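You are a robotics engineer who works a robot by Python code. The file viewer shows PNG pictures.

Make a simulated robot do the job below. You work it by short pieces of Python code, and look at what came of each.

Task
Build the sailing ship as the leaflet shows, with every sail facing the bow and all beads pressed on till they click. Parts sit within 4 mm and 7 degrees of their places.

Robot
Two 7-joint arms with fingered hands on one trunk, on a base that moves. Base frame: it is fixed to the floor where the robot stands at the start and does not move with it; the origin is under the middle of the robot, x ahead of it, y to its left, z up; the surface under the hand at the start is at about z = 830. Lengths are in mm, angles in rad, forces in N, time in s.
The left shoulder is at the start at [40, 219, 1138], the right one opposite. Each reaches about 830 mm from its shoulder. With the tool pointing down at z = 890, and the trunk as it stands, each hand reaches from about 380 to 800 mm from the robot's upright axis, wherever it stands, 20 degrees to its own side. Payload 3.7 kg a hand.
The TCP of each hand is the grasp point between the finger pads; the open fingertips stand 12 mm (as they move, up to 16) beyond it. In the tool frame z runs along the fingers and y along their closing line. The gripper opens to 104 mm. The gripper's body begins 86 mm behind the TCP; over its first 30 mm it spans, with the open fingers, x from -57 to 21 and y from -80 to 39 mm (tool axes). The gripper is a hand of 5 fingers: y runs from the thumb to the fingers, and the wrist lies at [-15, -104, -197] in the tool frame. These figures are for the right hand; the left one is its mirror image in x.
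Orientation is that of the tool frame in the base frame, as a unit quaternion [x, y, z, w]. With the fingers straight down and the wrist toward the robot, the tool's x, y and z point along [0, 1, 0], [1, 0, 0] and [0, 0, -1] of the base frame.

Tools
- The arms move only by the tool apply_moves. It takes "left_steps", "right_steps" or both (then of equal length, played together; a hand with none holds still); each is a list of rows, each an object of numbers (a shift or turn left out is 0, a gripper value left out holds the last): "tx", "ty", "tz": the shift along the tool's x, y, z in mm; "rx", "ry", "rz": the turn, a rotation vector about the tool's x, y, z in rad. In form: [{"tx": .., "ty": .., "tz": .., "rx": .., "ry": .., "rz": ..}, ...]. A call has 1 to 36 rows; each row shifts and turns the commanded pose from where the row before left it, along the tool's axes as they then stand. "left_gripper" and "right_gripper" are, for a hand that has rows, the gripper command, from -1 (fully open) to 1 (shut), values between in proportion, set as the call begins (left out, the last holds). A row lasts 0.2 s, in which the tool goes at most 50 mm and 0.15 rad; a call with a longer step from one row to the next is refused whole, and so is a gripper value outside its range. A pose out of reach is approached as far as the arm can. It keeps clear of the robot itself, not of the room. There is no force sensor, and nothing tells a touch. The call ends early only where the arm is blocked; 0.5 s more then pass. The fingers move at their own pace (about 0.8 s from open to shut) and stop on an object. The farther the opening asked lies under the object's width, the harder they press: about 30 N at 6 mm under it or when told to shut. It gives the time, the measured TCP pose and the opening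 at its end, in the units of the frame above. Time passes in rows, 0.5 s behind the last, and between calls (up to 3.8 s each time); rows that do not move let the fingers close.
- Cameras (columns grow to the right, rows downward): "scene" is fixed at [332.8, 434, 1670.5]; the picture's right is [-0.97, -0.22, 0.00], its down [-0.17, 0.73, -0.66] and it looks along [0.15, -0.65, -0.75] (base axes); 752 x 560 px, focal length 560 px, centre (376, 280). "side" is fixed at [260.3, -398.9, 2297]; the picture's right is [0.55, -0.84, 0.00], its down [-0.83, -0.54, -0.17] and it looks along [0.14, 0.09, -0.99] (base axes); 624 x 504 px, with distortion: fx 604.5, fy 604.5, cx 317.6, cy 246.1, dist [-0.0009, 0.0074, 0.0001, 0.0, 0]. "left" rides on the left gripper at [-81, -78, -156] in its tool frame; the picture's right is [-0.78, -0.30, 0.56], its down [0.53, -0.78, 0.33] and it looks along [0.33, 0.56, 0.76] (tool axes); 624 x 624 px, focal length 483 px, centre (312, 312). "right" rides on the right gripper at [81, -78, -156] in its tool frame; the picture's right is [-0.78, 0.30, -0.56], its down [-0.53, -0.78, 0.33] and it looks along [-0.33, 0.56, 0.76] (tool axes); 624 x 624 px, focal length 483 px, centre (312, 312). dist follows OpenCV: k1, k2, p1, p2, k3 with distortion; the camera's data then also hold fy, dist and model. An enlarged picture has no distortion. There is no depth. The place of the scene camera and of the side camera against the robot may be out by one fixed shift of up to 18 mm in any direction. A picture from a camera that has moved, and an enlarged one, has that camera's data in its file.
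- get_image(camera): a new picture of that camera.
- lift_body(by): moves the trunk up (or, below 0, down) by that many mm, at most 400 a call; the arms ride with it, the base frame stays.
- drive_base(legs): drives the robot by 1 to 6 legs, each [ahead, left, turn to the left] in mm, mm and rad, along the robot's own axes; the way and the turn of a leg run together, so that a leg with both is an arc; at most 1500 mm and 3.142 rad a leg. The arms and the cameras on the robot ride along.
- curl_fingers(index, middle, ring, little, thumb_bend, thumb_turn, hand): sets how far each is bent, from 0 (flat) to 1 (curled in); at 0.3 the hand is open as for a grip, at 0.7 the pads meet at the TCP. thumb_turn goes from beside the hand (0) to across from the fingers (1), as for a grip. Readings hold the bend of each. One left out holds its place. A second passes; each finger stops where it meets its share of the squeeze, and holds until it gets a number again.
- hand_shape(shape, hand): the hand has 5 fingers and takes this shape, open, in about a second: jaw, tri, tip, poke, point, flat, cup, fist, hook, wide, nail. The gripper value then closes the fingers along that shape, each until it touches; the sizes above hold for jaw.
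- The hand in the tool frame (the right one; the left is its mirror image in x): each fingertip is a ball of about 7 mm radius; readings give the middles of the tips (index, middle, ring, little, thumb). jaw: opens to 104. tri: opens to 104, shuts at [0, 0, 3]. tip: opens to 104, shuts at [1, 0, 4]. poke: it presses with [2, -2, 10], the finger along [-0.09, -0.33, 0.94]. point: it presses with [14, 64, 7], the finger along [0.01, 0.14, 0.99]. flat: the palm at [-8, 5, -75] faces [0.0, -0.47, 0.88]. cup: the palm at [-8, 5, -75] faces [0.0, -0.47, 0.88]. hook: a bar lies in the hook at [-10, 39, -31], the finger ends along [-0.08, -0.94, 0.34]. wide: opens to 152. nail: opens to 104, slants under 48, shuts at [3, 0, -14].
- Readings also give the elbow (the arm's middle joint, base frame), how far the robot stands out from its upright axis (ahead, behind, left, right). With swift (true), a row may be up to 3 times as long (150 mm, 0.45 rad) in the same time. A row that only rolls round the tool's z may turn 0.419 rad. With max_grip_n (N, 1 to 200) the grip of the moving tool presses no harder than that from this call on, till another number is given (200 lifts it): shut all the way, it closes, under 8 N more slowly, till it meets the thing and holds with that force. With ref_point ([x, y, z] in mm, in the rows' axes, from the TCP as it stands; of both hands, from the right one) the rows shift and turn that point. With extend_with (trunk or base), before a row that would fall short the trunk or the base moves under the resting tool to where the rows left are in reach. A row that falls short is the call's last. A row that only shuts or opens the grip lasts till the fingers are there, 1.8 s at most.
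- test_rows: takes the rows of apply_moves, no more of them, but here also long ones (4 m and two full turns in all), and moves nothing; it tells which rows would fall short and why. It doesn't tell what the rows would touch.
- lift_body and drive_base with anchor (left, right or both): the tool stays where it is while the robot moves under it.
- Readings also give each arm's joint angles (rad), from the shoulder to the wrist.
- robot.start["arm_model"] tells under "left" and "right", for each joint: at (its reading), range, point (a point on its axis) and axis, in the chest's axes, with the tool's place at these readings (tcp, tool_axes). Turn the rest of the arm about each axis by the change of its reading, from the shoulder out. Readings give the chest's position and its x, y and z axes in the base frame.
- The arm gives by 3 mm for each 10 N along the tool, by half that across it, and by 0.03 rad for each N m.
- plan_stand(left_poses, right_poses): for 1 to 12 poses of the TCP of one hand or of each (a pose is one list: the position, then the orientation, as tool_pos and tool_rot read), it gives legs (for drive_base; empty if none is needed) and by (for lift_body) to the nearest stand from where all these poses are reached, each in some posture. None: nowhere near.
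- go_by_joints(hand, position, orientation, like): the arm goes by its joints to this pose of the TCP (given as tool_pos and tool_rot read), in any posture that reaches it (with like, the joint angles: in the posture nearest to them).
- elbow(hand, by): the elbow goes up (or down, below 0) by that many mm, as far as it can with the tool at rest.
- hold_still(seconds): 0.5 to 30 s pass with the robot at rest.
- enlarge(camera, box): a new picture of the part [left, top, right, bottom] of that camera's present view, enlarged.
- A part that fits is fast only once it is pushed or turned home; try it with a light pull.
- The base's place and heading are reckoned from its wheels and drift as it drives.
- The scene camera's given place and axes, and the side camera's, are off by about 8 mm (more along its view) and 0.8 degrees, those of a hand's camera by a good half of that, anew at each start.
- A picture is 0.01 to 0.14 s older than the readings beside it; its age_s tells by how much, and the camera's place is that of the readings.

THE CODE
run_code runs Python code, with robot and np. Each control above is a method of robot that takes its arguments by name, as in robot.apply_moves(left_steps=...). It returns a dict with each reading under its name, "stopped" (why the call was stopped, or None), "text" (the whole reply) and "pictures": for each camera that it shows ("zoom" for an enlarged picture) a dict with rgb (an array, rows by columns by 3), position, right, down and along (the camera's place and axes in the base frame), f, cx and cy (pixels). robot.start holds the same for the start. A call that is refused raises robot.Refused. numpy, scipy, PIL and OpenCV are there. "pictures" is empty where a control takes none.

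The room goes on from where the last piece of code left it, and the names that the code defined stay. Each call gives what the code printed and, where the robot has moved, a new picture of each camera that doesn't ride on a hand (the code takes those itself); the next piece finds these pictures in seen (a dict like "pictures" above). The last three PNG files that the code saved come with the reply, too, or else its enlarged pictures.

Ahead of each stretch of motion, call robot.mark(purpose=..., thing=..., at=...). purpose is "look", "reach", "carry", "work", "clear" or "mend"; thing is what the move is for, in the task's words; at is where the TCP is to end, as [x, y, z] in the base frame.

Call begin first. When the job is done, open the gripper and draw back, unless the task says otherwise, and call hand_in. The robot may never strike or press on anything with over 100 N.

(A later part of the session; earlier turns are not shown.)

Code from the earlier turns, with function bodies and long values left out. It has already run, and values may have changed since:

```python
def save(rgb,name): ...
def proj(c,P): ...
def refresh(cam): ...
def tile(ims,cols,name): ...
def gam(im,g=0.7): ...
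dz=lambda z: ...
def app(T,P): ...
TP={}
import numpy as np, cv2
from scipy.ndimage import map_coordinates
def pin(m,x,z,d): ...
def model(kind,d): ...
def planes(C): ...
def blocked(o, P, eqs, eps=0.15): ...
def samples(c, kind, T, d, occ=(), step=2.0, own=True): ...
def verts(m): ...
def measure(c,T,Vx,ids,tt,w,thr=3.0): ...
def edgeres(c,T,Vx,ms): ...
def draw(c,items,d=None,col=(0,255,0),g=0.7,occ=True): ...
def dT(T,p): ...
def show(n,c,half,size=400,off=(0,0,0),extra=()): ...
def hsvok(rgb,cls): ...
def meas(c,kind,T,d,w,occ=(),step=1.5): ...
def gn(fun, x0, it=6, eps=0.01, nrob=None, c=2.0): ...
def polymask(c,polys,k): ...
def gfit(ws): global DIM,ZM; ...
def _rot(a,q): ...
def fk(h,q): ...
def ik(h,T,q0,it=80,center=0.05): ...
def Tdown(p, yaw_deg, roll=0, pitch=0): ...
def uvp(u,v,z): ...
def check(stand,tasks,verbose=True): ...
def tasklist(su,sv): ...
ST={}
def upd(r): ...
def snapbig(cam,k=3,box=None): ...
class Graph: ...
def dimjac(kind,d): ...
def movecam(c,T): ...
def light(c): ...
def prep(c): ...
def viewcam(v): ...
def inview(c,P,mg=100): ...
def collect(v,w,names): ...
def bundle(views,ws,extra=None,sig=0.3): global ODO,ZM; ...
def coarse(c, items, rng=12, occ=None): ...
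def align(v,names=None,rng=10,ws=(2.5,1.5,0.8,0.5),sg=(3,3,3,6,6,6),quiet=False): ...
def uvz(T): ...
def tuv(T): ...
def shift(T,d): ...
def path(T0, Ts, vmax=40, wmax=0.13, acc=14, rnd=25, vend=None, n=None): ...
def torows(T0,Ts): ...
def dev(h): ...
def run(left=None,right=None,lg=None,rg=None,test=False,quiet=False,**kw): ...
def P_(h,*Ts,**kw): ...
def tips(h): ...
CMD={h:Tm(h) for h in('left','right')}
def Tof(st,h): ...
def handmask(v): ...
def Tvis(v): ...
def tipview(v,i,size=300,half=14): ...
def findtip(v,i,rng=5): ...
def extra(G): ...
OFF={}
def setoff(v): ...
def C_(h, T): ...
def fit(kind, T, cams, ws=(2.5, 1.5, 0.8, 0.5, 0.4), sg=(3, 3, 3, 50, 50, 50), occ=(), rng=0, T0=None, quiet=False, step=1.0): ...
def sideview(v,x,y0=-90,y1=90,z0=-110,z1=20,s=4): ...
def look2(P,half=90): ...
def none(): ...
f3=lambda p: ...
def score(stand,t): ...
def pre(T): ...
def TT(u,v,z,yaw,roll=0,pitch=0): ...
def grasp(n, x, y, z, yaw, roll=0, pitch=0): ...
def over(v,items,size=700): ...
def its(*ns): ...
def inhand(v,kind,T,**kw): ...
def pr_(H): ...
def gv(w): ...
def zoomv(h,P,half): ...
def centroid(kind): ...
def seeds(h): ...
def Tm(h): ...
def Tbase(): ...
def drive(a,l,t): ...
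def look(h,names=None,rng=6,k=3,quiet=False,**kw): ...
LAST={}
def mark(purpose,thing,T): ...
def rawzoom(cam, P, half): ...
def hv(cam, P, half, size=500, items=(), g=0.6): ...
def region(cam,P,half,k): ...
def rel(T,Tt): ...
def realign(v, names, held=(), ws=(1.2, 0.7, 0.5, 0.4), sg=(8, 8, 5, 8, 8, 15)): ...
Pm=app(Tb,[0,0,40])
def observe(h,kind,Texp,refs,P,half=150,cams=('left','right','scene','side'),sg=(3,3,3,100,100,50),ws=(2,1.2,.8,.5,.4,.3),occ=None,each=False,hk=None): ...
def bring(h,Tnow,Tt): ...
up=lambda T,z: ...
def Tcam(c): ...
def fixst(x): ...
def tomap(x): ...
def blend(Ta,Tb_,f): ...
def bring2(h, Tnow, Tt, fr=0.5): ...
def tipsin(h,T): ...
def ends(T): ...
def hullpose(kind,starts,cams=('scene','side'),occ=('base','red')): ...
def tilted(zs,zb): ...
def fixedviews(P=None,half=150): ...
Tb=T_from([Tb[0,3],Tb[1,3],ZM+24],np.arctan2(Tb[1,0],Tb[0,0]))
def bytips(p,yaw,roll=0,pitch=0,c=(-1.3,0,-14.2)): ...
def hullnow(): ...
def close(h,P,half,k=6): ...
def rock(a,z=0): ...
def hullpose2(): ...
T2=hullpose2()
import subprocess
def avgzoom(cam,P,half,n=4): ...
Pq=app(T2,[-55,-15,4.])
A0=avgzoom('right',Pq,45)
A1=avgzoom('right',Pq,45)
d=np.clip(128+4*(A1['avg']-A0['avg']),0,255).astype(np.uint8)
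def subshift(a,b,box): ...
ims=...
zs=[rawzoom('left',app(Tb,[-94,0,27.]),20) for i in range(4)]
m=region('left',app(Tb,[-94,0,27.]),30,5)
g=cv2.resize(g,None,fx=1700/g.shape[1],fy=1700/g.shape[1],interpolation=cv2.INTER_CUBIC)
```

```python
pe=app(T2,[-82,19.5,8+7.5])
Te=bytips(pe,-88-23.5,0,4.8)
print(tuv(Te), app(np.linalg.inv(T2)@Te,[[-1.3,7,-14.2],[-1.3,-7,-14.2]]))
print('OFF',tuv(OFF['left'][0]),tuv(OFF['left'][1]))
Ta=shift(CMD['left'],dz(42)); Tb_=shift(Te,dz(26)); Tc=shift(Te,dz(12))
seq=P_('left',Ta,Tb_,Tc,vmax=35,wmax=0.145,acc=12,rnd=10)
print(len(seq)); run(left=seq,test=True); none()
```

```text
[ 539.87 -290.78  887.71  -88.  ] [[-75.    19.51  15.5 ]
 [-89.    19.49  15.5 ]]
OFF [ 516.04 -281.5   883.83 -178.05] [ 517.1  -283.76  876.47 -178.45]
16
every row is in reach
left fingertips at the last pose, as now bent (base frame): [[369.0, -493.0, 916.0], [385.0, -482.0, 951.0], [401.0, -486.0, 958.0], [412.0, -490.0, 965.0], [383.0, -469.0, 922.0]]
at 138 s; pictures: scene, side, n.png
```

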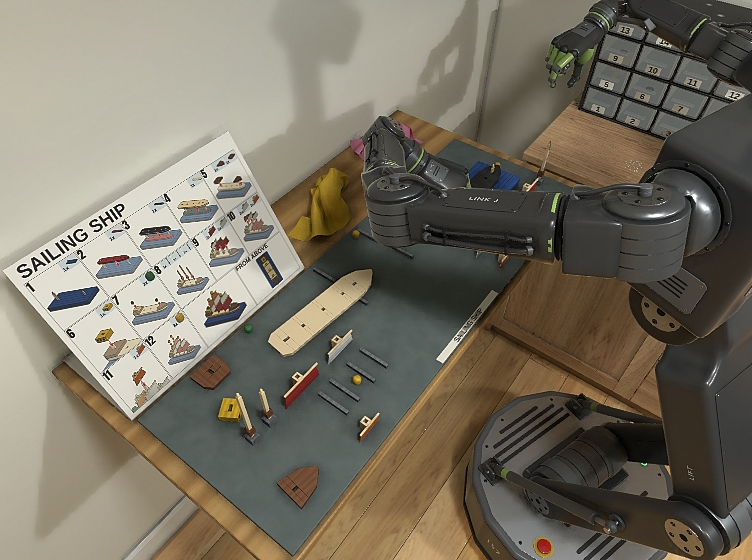

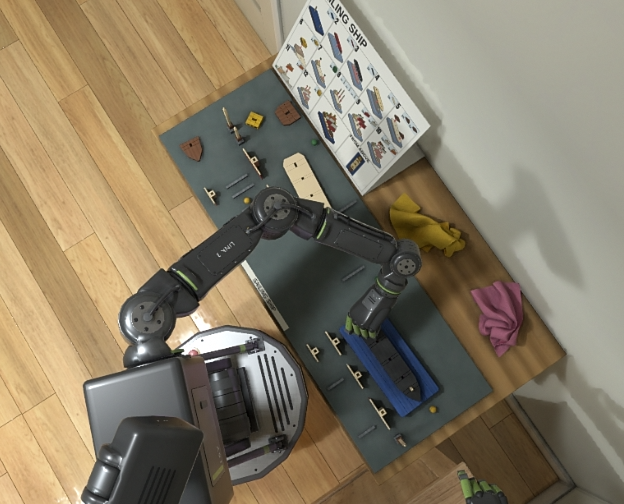

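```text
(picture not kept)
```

```python
mark('mend','black hull',Tc)
run(left=P_('left',Ta,vmax=30,acc=14))
run(left=P_('left',Tb_,Tc,vmax=35,wmax=0.145,acc=16,rnd=10),lg=1,max_grip_n=30)
print(tips('left')[[0,4]])
TP['black']=T2
_,vs=observe('left',None,None,['base','red','black','sW1','sW2','sO2'],app(T2,[-60,0,8.]),half=110,cams=('left','right'))
TP.pop('black')
print(tipsin('left',T2)[[0,4]])
pe=app(T2,[-82,19.5,12])
tile([hv('right',pe,50,700),hv('left',pe,50,700)],2,'v.png')
```

```text
left t 138.9 rows 3 cmd [ 516.39 -283.79  920.71 -178.45] dev [-1.95  1.73  2.79 -3.45  5.31  8.93] w 19.0
left t 142.1 rows 14 cmd [ 539.87 -290.78  899.71  -88.  ] dev [-1.21  2.68  2.69 -6.27  8.15  7.12] w 0.2
[[ -4.8   3.1 -14.2]
 [ -1.8  -7.5 -14.8]]
  left vn [-1.53 -0.94  0.12 -3.52  1.92 -0.1 ] n 990 mad 0.083
  right vn [ 2.72  3.57  0.04 -0.17 -1.26 -1.45] n 954 mad 0.07
[[-83.19  17.14  30.68]
 [-93.82  20.05  31.24]]
at 142 s; pictures: scene, side, v.png
```

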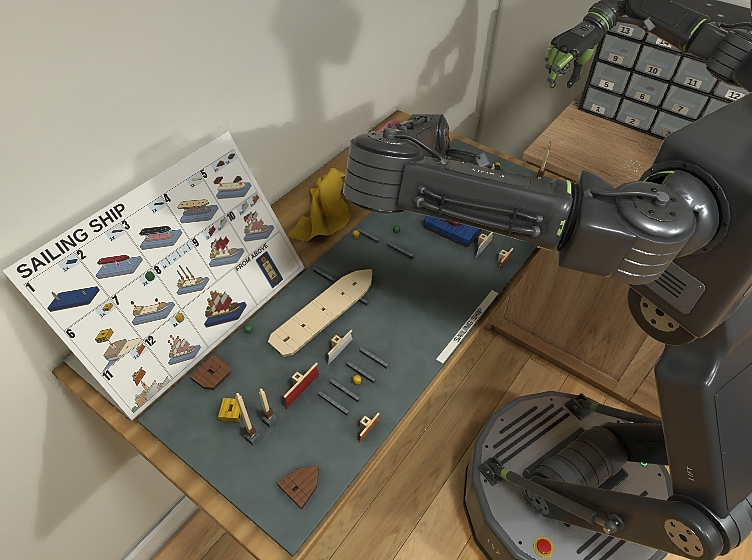

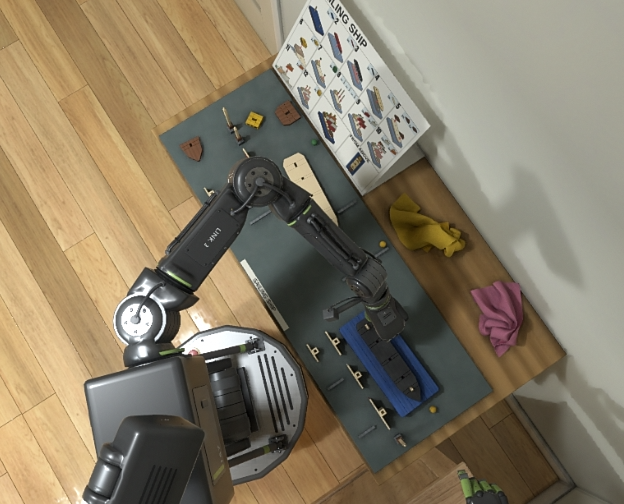

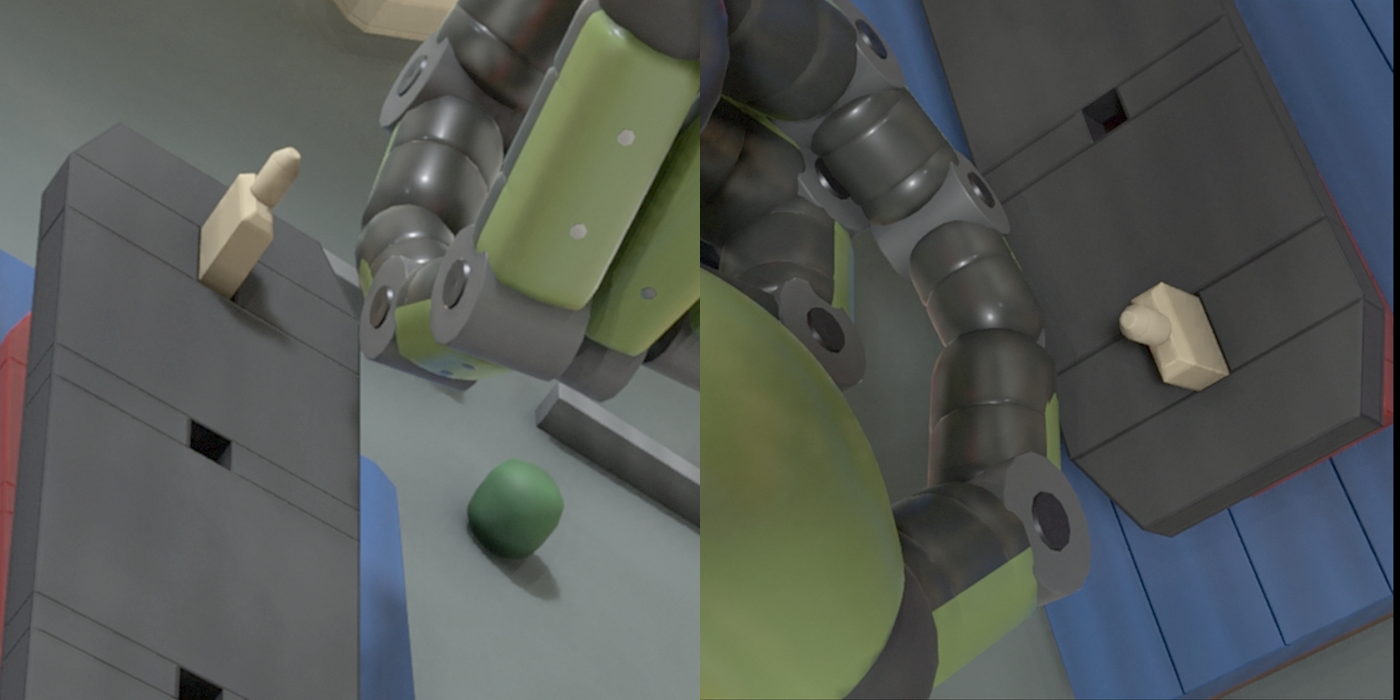

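```python
Tp0=shift(CMD['left'],T2[:3,:3]@np.array([8,0.8,0])+dz(-15.2))
Tp1=shift(Tp0,dz(-16))
mark('mend','black hull',Tp1)
run(left=P_('left',shift(Tp0,dz(5)),Tp0,Tp1,vmax=7,acc=4,vend=1.5,rnd=2))
print(tips('left')[[0,4]])
Tx=hullpose2()
tile([hv('right',pe,50,700),hv('left',pe,50,700)],2,'v.png')
```

```text
left t 144.0 rows 8 cmd [ 540.93 -298.72  867.84  -88.  ] dev [ -0.71   0.5   18.86 -20.61  -1.24   7.11] w 0.2
[[ -5.2   1.8 -16.1]
 [ -3.6  -7.8 -17.2]]
  right vn [ 2.04  1.88 -0.5   1.69 -0.47 -2.74] n 886 mad 0.082
411 [-0.21  0.08 18.15 -2.95 84.3  -1.47] [25.73 11.24]
at 144 s; pictures: scene, side, v.png
```

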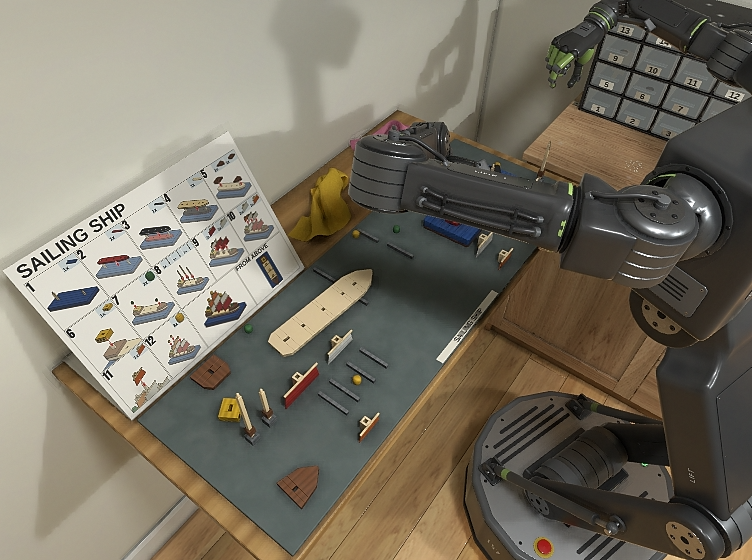

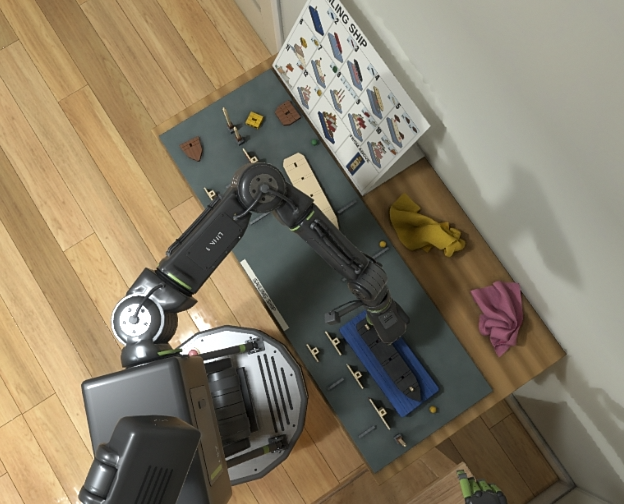

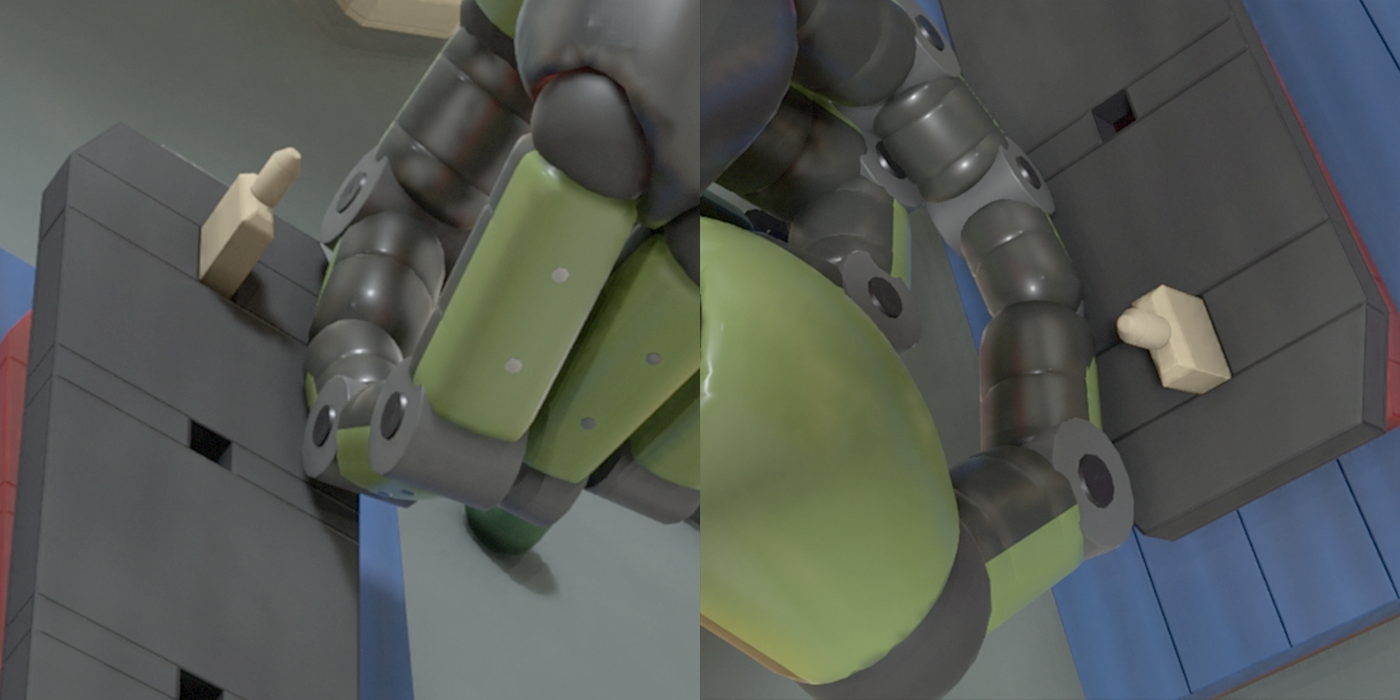

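```python
A2=avgzoom('right',Pq,45)
BX=dict(base1=(20,70,140,180),base2=(170,150,232,222),red=(195,232,235,300),post=(400,105,440,200),hole1=(355,300,420,365),hole2=(345,500,410,560),corner=(245,115,285,170),seamL=(228,435,275,500),edgeR=(480,560,520,620))
for n,b in BX.items(): print(n,subshift(A1['avg'],A2['avg'],b))
d=np.clip(128+4*(A2['avg']-A1['avg']),0,255).astype(np.uint8)
tile([gam(A2['avg'].astype(np.uint8),.6),d],2,'v.png')
for i in range(3): hullpose2()
```

```text
base1 [ 3.91 13.7 ]
base2 [ 3.85 13.63]
red [ 3.74 14.51]
post [-2.34 -2.95]
hole1 [ 3.77 15.26]
hole2 [ 3.94 16.28]
corner [14.85 -6.36]
seamL [5.59 4.2 ]
edgeR [3.93 2.8 ]
  right vn [ 2.03  1.88 -0.5   1.7  -0.45 -2.78] n 889 mad 0.082
413 [-0.21  0.08 18.15 -3.16 84.29 -1.46] [25.73 11.25]
  right vn [ 2.04  1.88 -0.51  1.69 -0.46 -2.77] n 913 mad 0.079
412 [-0.2   0.08 18.15 -3.07 84.28 -1.44] [25.72 11.25]
  right vn [ 2.03  1.88 -0.5   1.7  -0.45 -2.77] n 894 mad 0.08
412 [-0.21  0.08 18.15 -3.05 84.3  -1.46] [25.73 11.24]
at 144 s; pictures: v.png
```

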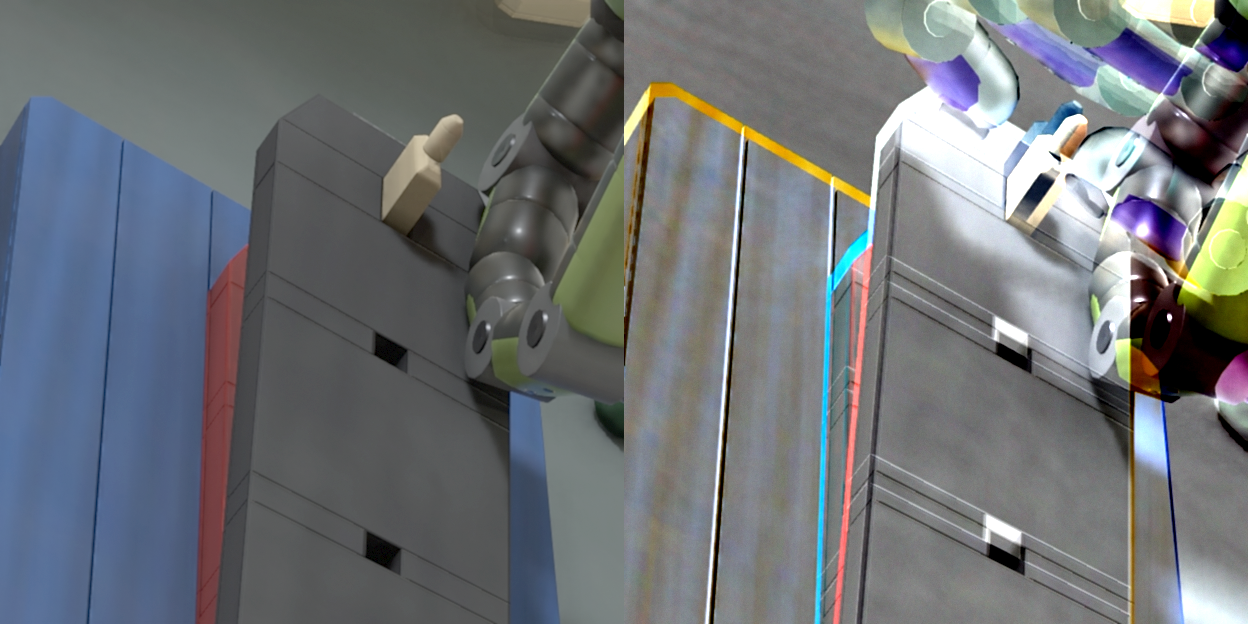

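```python
import time
t0=time.time(); r=upd(robot.hold_still(seconds=10)); print(time.time()-t0,dev('left'),tips('left')[[0,4]])
for i in range(2): hullpose2()
A3=avgzoom('right',Pq,45)
BX=dict(base1=(20,85,140,195),base2=(175,165,236,236),red=(198,245,238,315),post=(380,115,465,232),hole1=(360,315,424,380),hole2=(349,516,414,576),corner=(248,100,330,185),seamL=(228,450,275,515))
for n,b in BX.items(): print(n,subshift(A2['avg'],A3['avg'],b))
none()
```

```text
25.021202564239502 [ -0.51   0.04  18.46 -20.61  -1.24   7.11] [[ -4.2   1.1 -16. ]
 [ -3.   -7.3 -17.1]]
  right vn [ 1.59  1.91 -0.1   2.46  0.36 -3.35] n 873 mad 0.08
411 [-0.2   0.09 18.08 -4.4  83.91 -1.63] [25.62 11.21]
  right vn [ 1.56  1.91 -0.11  2.47  0.42 -3.38] n 865 mad 0.079
409 [-0.2   0.09 18.08 -4.31 83.91 -1.64] [25.62 11.21]
base1 [4.94 0.75]
base2 [4.86 0.4 ]
red [ 4.98 -0.2 ]
post [4.77 0.46]
hole1 [4.68 0.55]
hole2 [4.66 0.37]
corner [4.64 0.27]
seamL [5.08 0.38]
at 154 s; pictures: scene, side, n.png
```

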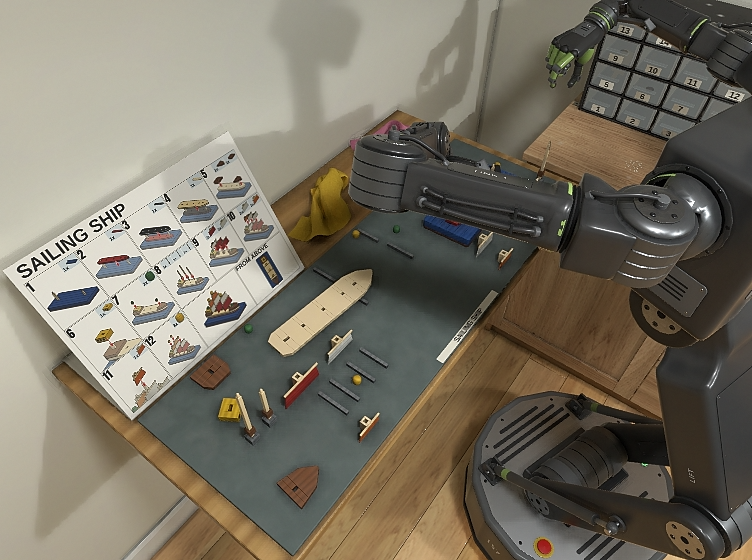

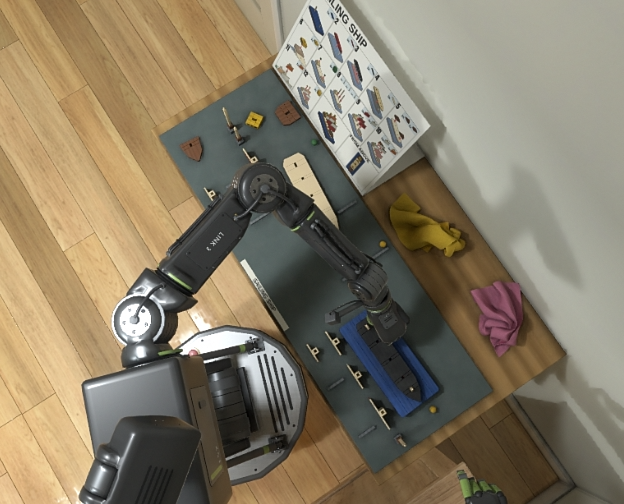

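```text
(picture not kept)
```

```python
r=upd(robot.hold_still(seconds=30)); print(ST['time'],dev('left'),tips('left')[[0,4]])
for i in range(2): hullpose2()
tile([hv('right',pe,50,700),hv('left',pe,50,700)],2,'v.png')
```

```text
184.0 [ -0.78  -0.84  17.96 -20.61  -1.24   7.11] [[ -4.2   1.1 -16. ]
 [ -3.   -7.3 -17.1]]
  right vn [ 2.83  2.18  0.2   1.01  0.49 -1.66] n 906 mad 0.076
416 [-0.18  0.11 18.11 -2.48 83.84 -1.65] [25.64 11.24]
  right vn [ 2.8   2.19  0.2   1.04  0.57 -1.67] n 929 mad 0.072
414 [-0.17  0.12 18.11 -2.18 83.84 -1.68] [25.65 11.24]
at 184 s; pictures: scene, side, v.png
```

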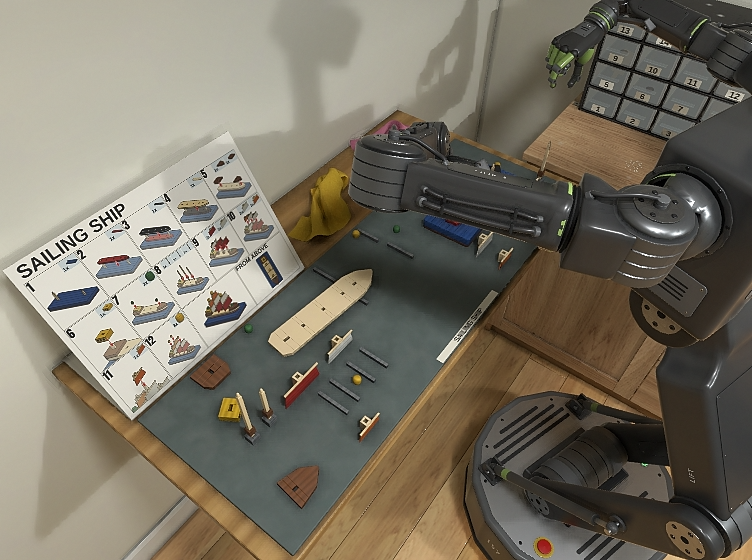

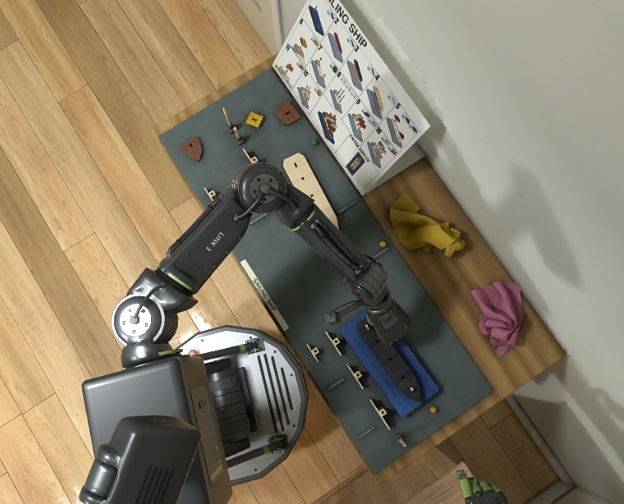

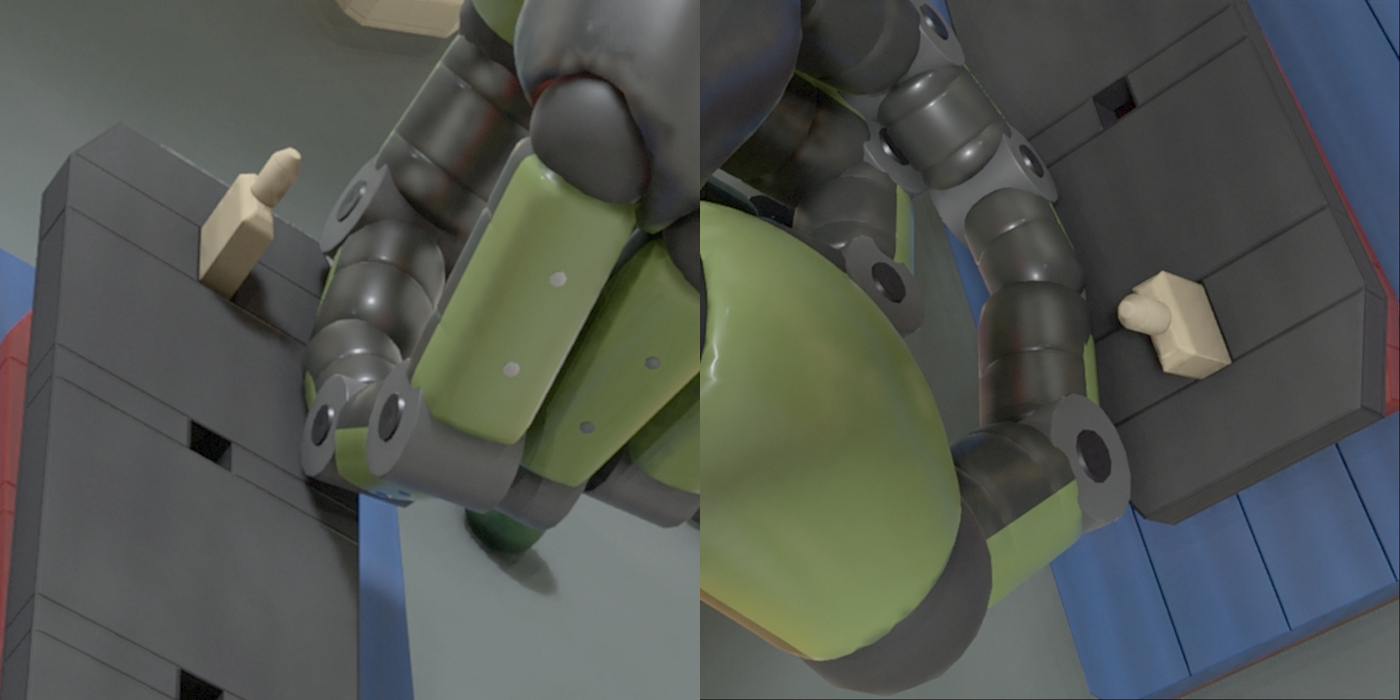

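```python
def rectify(c,T,xs,ys,z):
    X,Y=np.meshgrid(xs,ys); uv=proj(c,app(T,np.c_[X.ravel(),Y.ravel(),np.full(X.size,z)]))
    return cv2.remap(c['rgb'],uv[:,0].reshape(X.shape).astype(np.float32)-.5*0,uv[:,1].reshape(X.shape).astype(np.float32),cv2.INTER_CUBIC)
Tx=hullpose2(); 
T3=Tx[0] if isinstance(Tx,tuple) else Tx
print(type(Tx)); 
x=region('right',Pm,150,6); x['vn']=LAST['right']['vn']; c=viewcam(x)
T3=fit('black',T2,[c],ws=(1,.6,.4,.3),occ=its('base')); print(rel(T3,Tb))
xs=np.arange(-115,122,0.05); ys=np.arange(-26,26,0.05)
R=rectify(c,T3,xs,ys,8.0)
prof=R[(ys>-17)&(ys<-8)].astype(np.float32).mean((0,2)); p=prof-cv2.GaussianBlur(prof[None],(0,0),20)[0]
for x0 in(-96.3,-83.7,-53.3,-46.7,-3.3,3.3,46.7,53.3,77.7,86.3):
    k=np.where(abs(xs-x0)<1.2)[0]; print(x0,'min',round(xs[k[np.argmin(p[k])]],2),round(p[k].min(),1),'max',round(xs[k[np.argmax(p[k])]],2),round(p[k].max(),1))
g=gam(R,.4); save(np.vstack([g[:,:1580],g[:,-1580:]]),'v.png')
print('red',rel(fit('red',TP['red'],[c],ws=(1,.6,.4),occ=[('black',T3)],sg=(1,1,.01,.01,.01,10)),Tb), rel(TP['red'],Tb))
```

```text
right vn [ 2.81  2.18  0.2   1.01  0.54 -1.7 ] n 894 mad 0.075
415 [-0.17  0.11 18.11 -2.03 83.79 -1.66] [25.64 11.25]
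<class 'numpy.ndarray'>
fit black d [-0.53  0.31 -0.51  2.17  1.14  1.37] sd [0.89 0.43 0.72 6.1  2.38 1.66] n [598] mad [0.061]
[-0.75  0.38 17.76  2.28 85.37 -0.78]
-96.3 min -96.6 -9.0 max -97.3 2.8
-83.7 min -83.85 -9.0 max -84.6 2.8
-53.3 min -53.45 -9.6 max -54.15 2.8
-46.7 min -46.9 -9.8 max -47.6 2.9
-3.3 min -3.4 -11.3 max -4.05 3.0
3.3 min 3.1 -11.5 max 2.45 3.1
46.7 min 46.65 -11.6 max 46.1 2.8
53.3 min 53.2 -11.8 max 52.6 2.8
77.7 min 77.6 -12.0 max 77.05 3.3
86.3 min 86.35 -12.5 max 85.75 3.1
fit red d [ 0.41  0.32 -0.    0.   -0.   -0.14] sd [0.21 0.03 0.01 0.01 0.01 0.78] n [182] mad [0.023]
red [ 0.41  0.32 -0.    0.   -0.   -0.14] [-0.  0.  0.  0.  0.  0.]
at 184 s; pictures: none, as the robot has not moved
```

```python
T2=Tx
pr=app(Tb,[30,0,7.3])
Tr=bytips(pr,2-23.5,0,0,c=(1.3,0,-14.2)); print(tuv(Tr))
print('OFF right',tuv(OFF['right'][0]),tuv(OFF['right'][1]))
Tr1=shift(Tr,dz(30))
seq=P_('right',TT(512,-490,985,22),shift(Tr,dz(75)),Tr1,vmax=42,wmax=0.14,acc=12,rnd=30)
print(len(seq)); 
a={'right_steps':torows(CMD['right'],seq)}; print(robot.test_rows(**a)['text']); none()
```

```text
[ 522.79 -404.48  854.39    2.  ]
OFF right [ 484.94 -664.01 1007.56   74.85] [ 483.92 -664.85 1005.09   74.6 ]
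14
every row is in reach
right fingertips at the last pose, as now bent (base frame): [[351.0, -592.0, 893.0], [311.0, -587.0, 933.0], [302.0, -600.0, 941.0], [297.0, -611.0, 948.0], [284.0, -566.0, 894.0]]
at 184 s; pictures: scene, side, n.png
```

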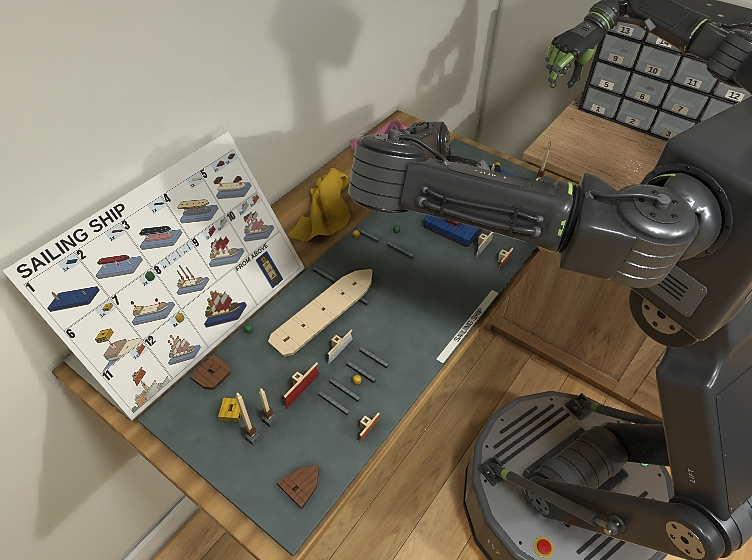

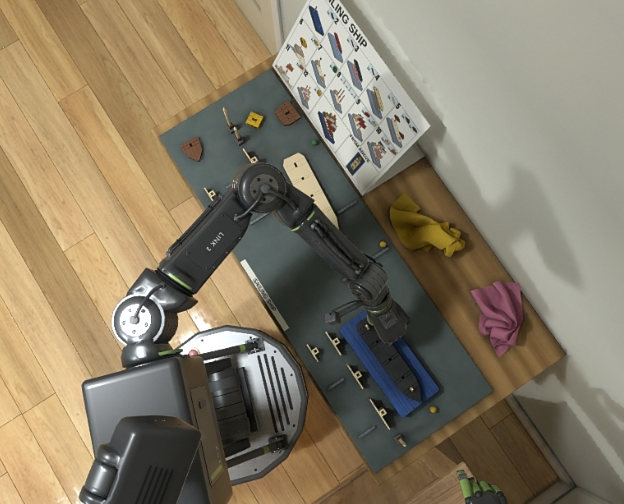

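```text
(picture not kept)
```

```python
Tr1=shift(Tr,dz(33))
mark('mend','black hull',Tr1)
run(right=P_('right',TT(512,-490,985,22),shift(Tr,dz(75)),Tr1,vmax=42,wmax=0.14,acc=12,rnd=30))
print('left dev',dev('left'),ST['trunk travel left (down, up)'])
TP['black']=T2
_,vs=observe('right',None,None,['base','red','black','sW1','sW2','sRR'],app(T2,[10,0,8.]),half=110,cams=('left','right'))
TP.pop('black')
print(tipsin('right',Tb)); print(tipsin('left',T2)[[0,4]])
pq=app(T2,[30,0,4])
tile([hv('right',pq,80,800),hv('left',pq,90,800)],2,'v.png')
```

```text
right t 188.0 rows 14 cmd [ 522.79 -404.48  887.39    2.  ] dev [-0.42  0.35  3.51  0.44  4.45  3.77] w 57.3
left dev [ -0.78  -0.84  18.06 -21.48   2.57   9.24] [-443.0, 28.0]
  left vn [ -1.07   5.55  12.57  -4.68  37.65 -13.85] n 353 mad 0.082
  right vn [ 1.94 -1.66  0.56  3.2   0.12 -3.48] n 315 mad 0.062
[[ 29.72  36.08  35.4 ]
 [ 39.5   -2.43  75.89]
 [ 55.44  -5.76  84.49]
 [ 66.75  -7.04  90.38]
 [ 29.59 -35.62  36.88]]
[[-72.23  20.48   0.23]
 [-80.64  21.65   1.27]]
at 188 s; pictures: scene, side, v.png
```

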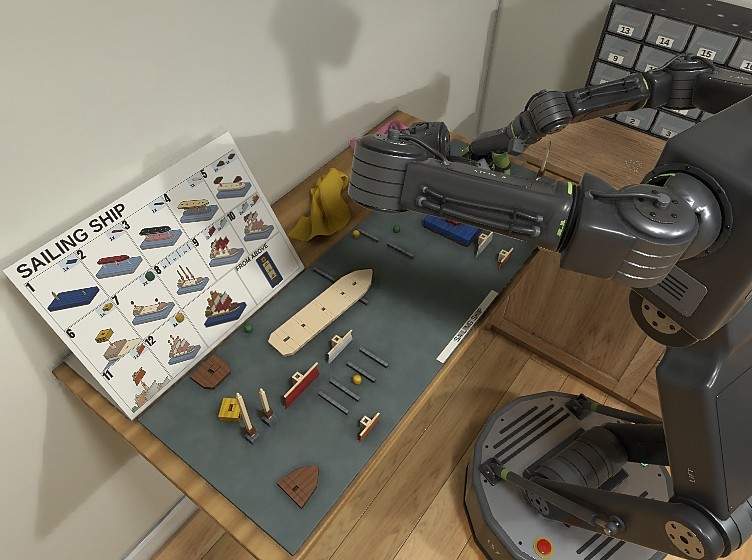

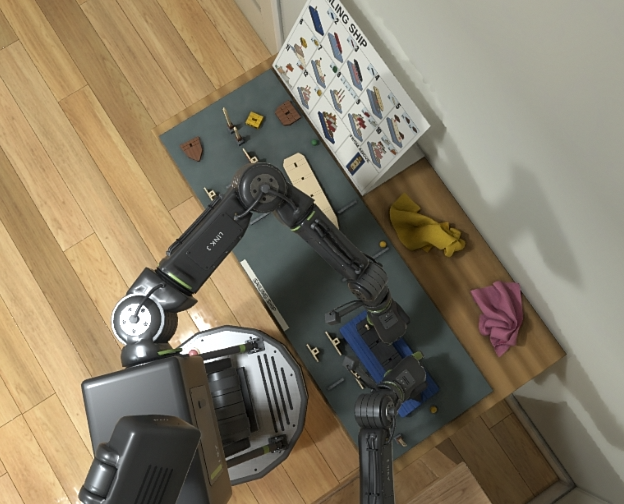

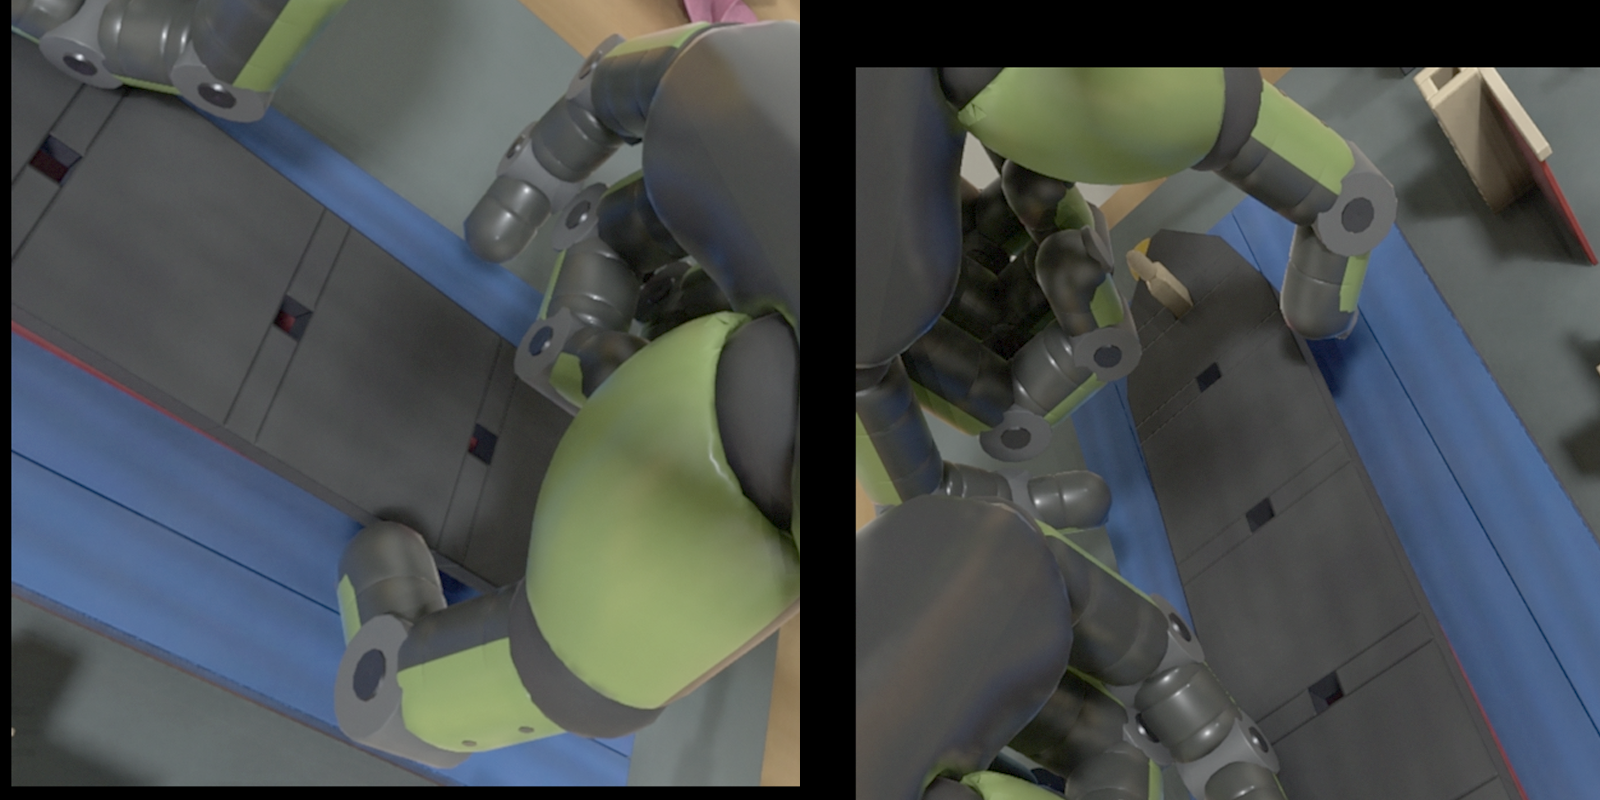

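```python
Tr2=shift(CMD['right'],dz(852.0-887.39))
mark('mend','black hull',Tr2)
run(right=P_('right',Tr2,vmax=12,acc=6,vend=3),rg=gv(52))
print(tips('right')[[0,4]])
run(right=[CMD['right']],rg=1,max_grip_n=30)
print(tips('right')[[0,4]],dev('left'))
tile([hv('right',pq,80,800),hv('left',pq,90,800)],2,'v.png')
```

```text
right t 189.7 rows 6 cmd [ 522.79 -404.48  852.      2.  ] dev [ -0.3    0.08   8.8   -4.09 -13.98   5.42] w 53.3
[[  0.1  32.7  -9.8]
 [ -0.7 -34.  -11.3]]
right t 191.2 rows 1 cmd [ 522.79 -404.48  852.      2.  ] dev [ 2.08  0.35  7.2  -8.1  -9.08  8.2 ] w 30.0
[[  3.   19.9 -13.7]
 [  1.7 -27.9 -12.8]] [ -0.78  -0.84  18.06 -21.48   2.57   9.24]
at 191 s; pictures: scene, side, v.png
```

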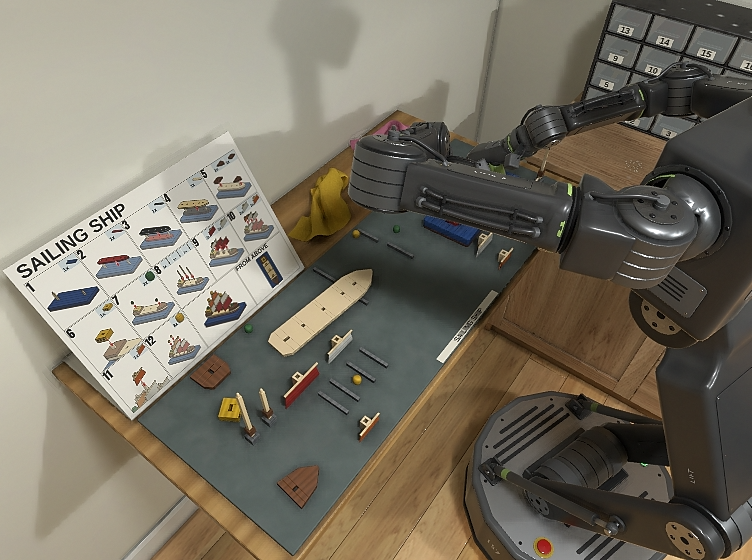

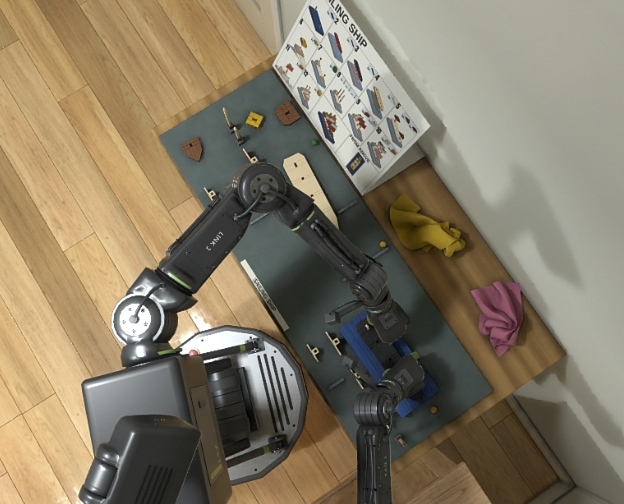

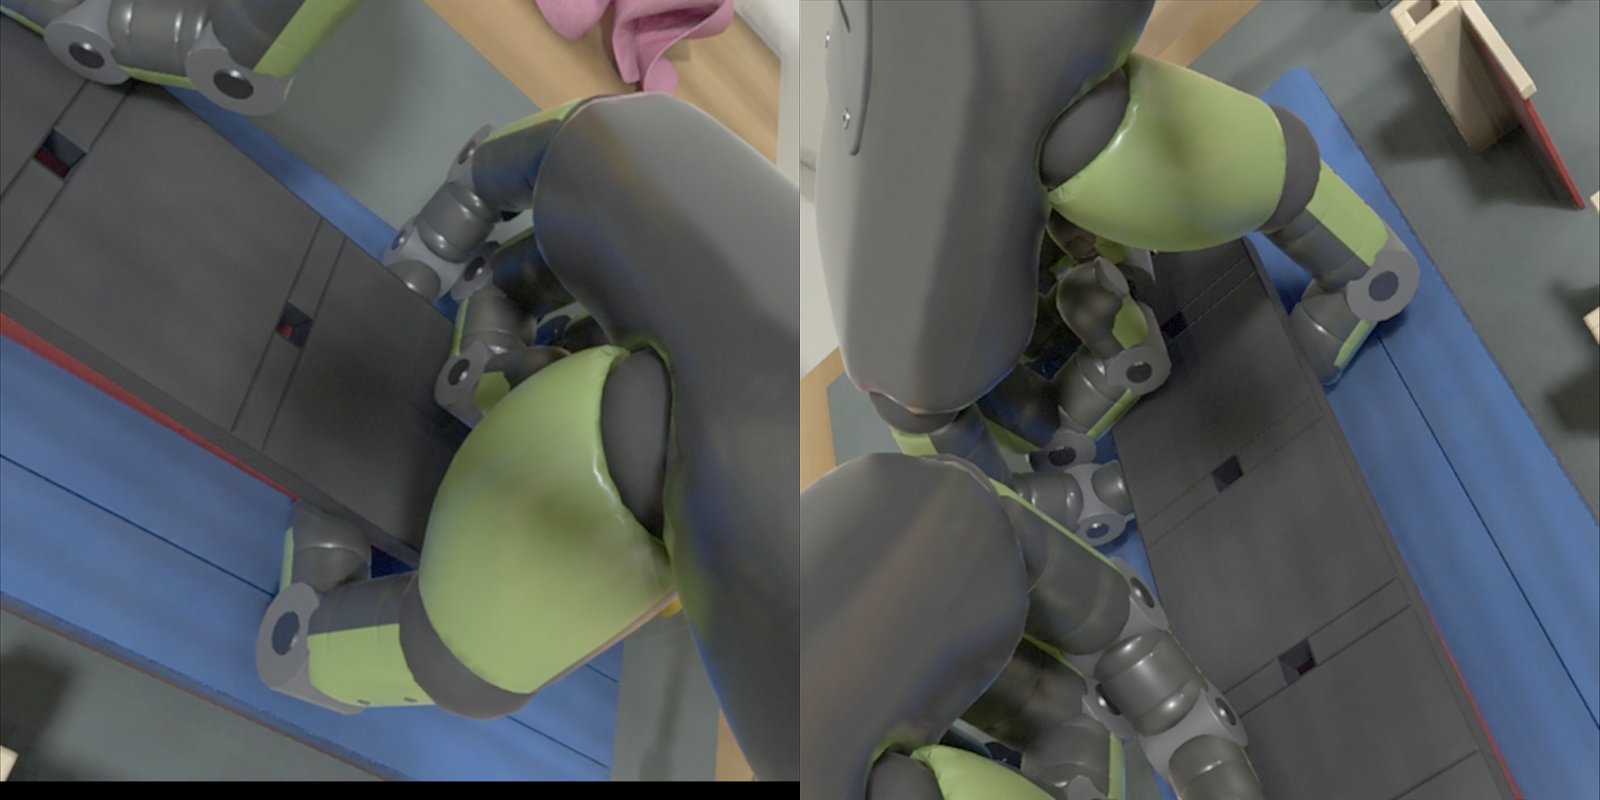

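```python
def blackpose(h='right',refs_=('base','red','sW1','sW2','sRR'),P=None):
    # like observe, but starting from the measured pose (the arms are loaded)
    x=region(h,app(Tb,[-10,0,15.]) if P is None else P,130,4); x['vn']=LAST[h]['vn'].copy()*(1 if h=='right' else 0)
    x['TP']['black']=T2
    s,z=coarse(viewcam(x),[('base',Tb),('black',T2)],5,[('black',T2)]); x['vn'][:2]-=s
    x['TP'].pop('black')
    realign(x,list(refs_),[('black',T2)],ws=(2,1.2,.7,.5,.4))
    T=fit('black',T2,[viewcam(x)],ws=(2,1.2,.7,.5,.4),sg=(.3,.3,10,30,100,3),quiet=True); print('black',rel(T,Tb),ends(T)); return T,x
T_,x0=blackpose()
Tr3=shift(CMD['right'],dz(13))
mark('mend','black hull',Tr3)
run(right=P_('right',Tr3,vmax=3,acc=2))
print(tips('right')[[0,4]],dev('left'))
T_,x1=blackpose()
tile([hv('right',pq,80,800),hv('left',pq,90,800)],2,'v.png')
```

```text
right vn [ 1.35 -1.43  0.41  4.29 -2.52 -2.91] n 193 mad 0.056
black [-0.2   0.04 18.42 -5.89 80.46 -0.16] [[ 0.09  0.08 25.65]
 [-0.46  0.01 11.82]]
right t 192.7 rows 6 cmd [ 522.79 -404.48  865.      2.  ] dev [ 0.18 -2.54 -5.   -3.38  2.13 -0.14] w 27.3
[[  5.1  20.4 -13. ]
 [  2.1 -27.5 -12.1]] [ -0.83  -0.97  18.06 -21.49   2.65   7.28]
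  right vn [ 1.5  -1.27 -0.06  5.6  -3.35 -0.01] n 195 mad 0.06
black [-0.19  0.08 18.54 -2.69 82.25 -0.27] [[ 0.12  0.11 25.93]
 [-0.46  0.05 11.8 ]]
at 193 s; pictures: scene, side, v.png
```

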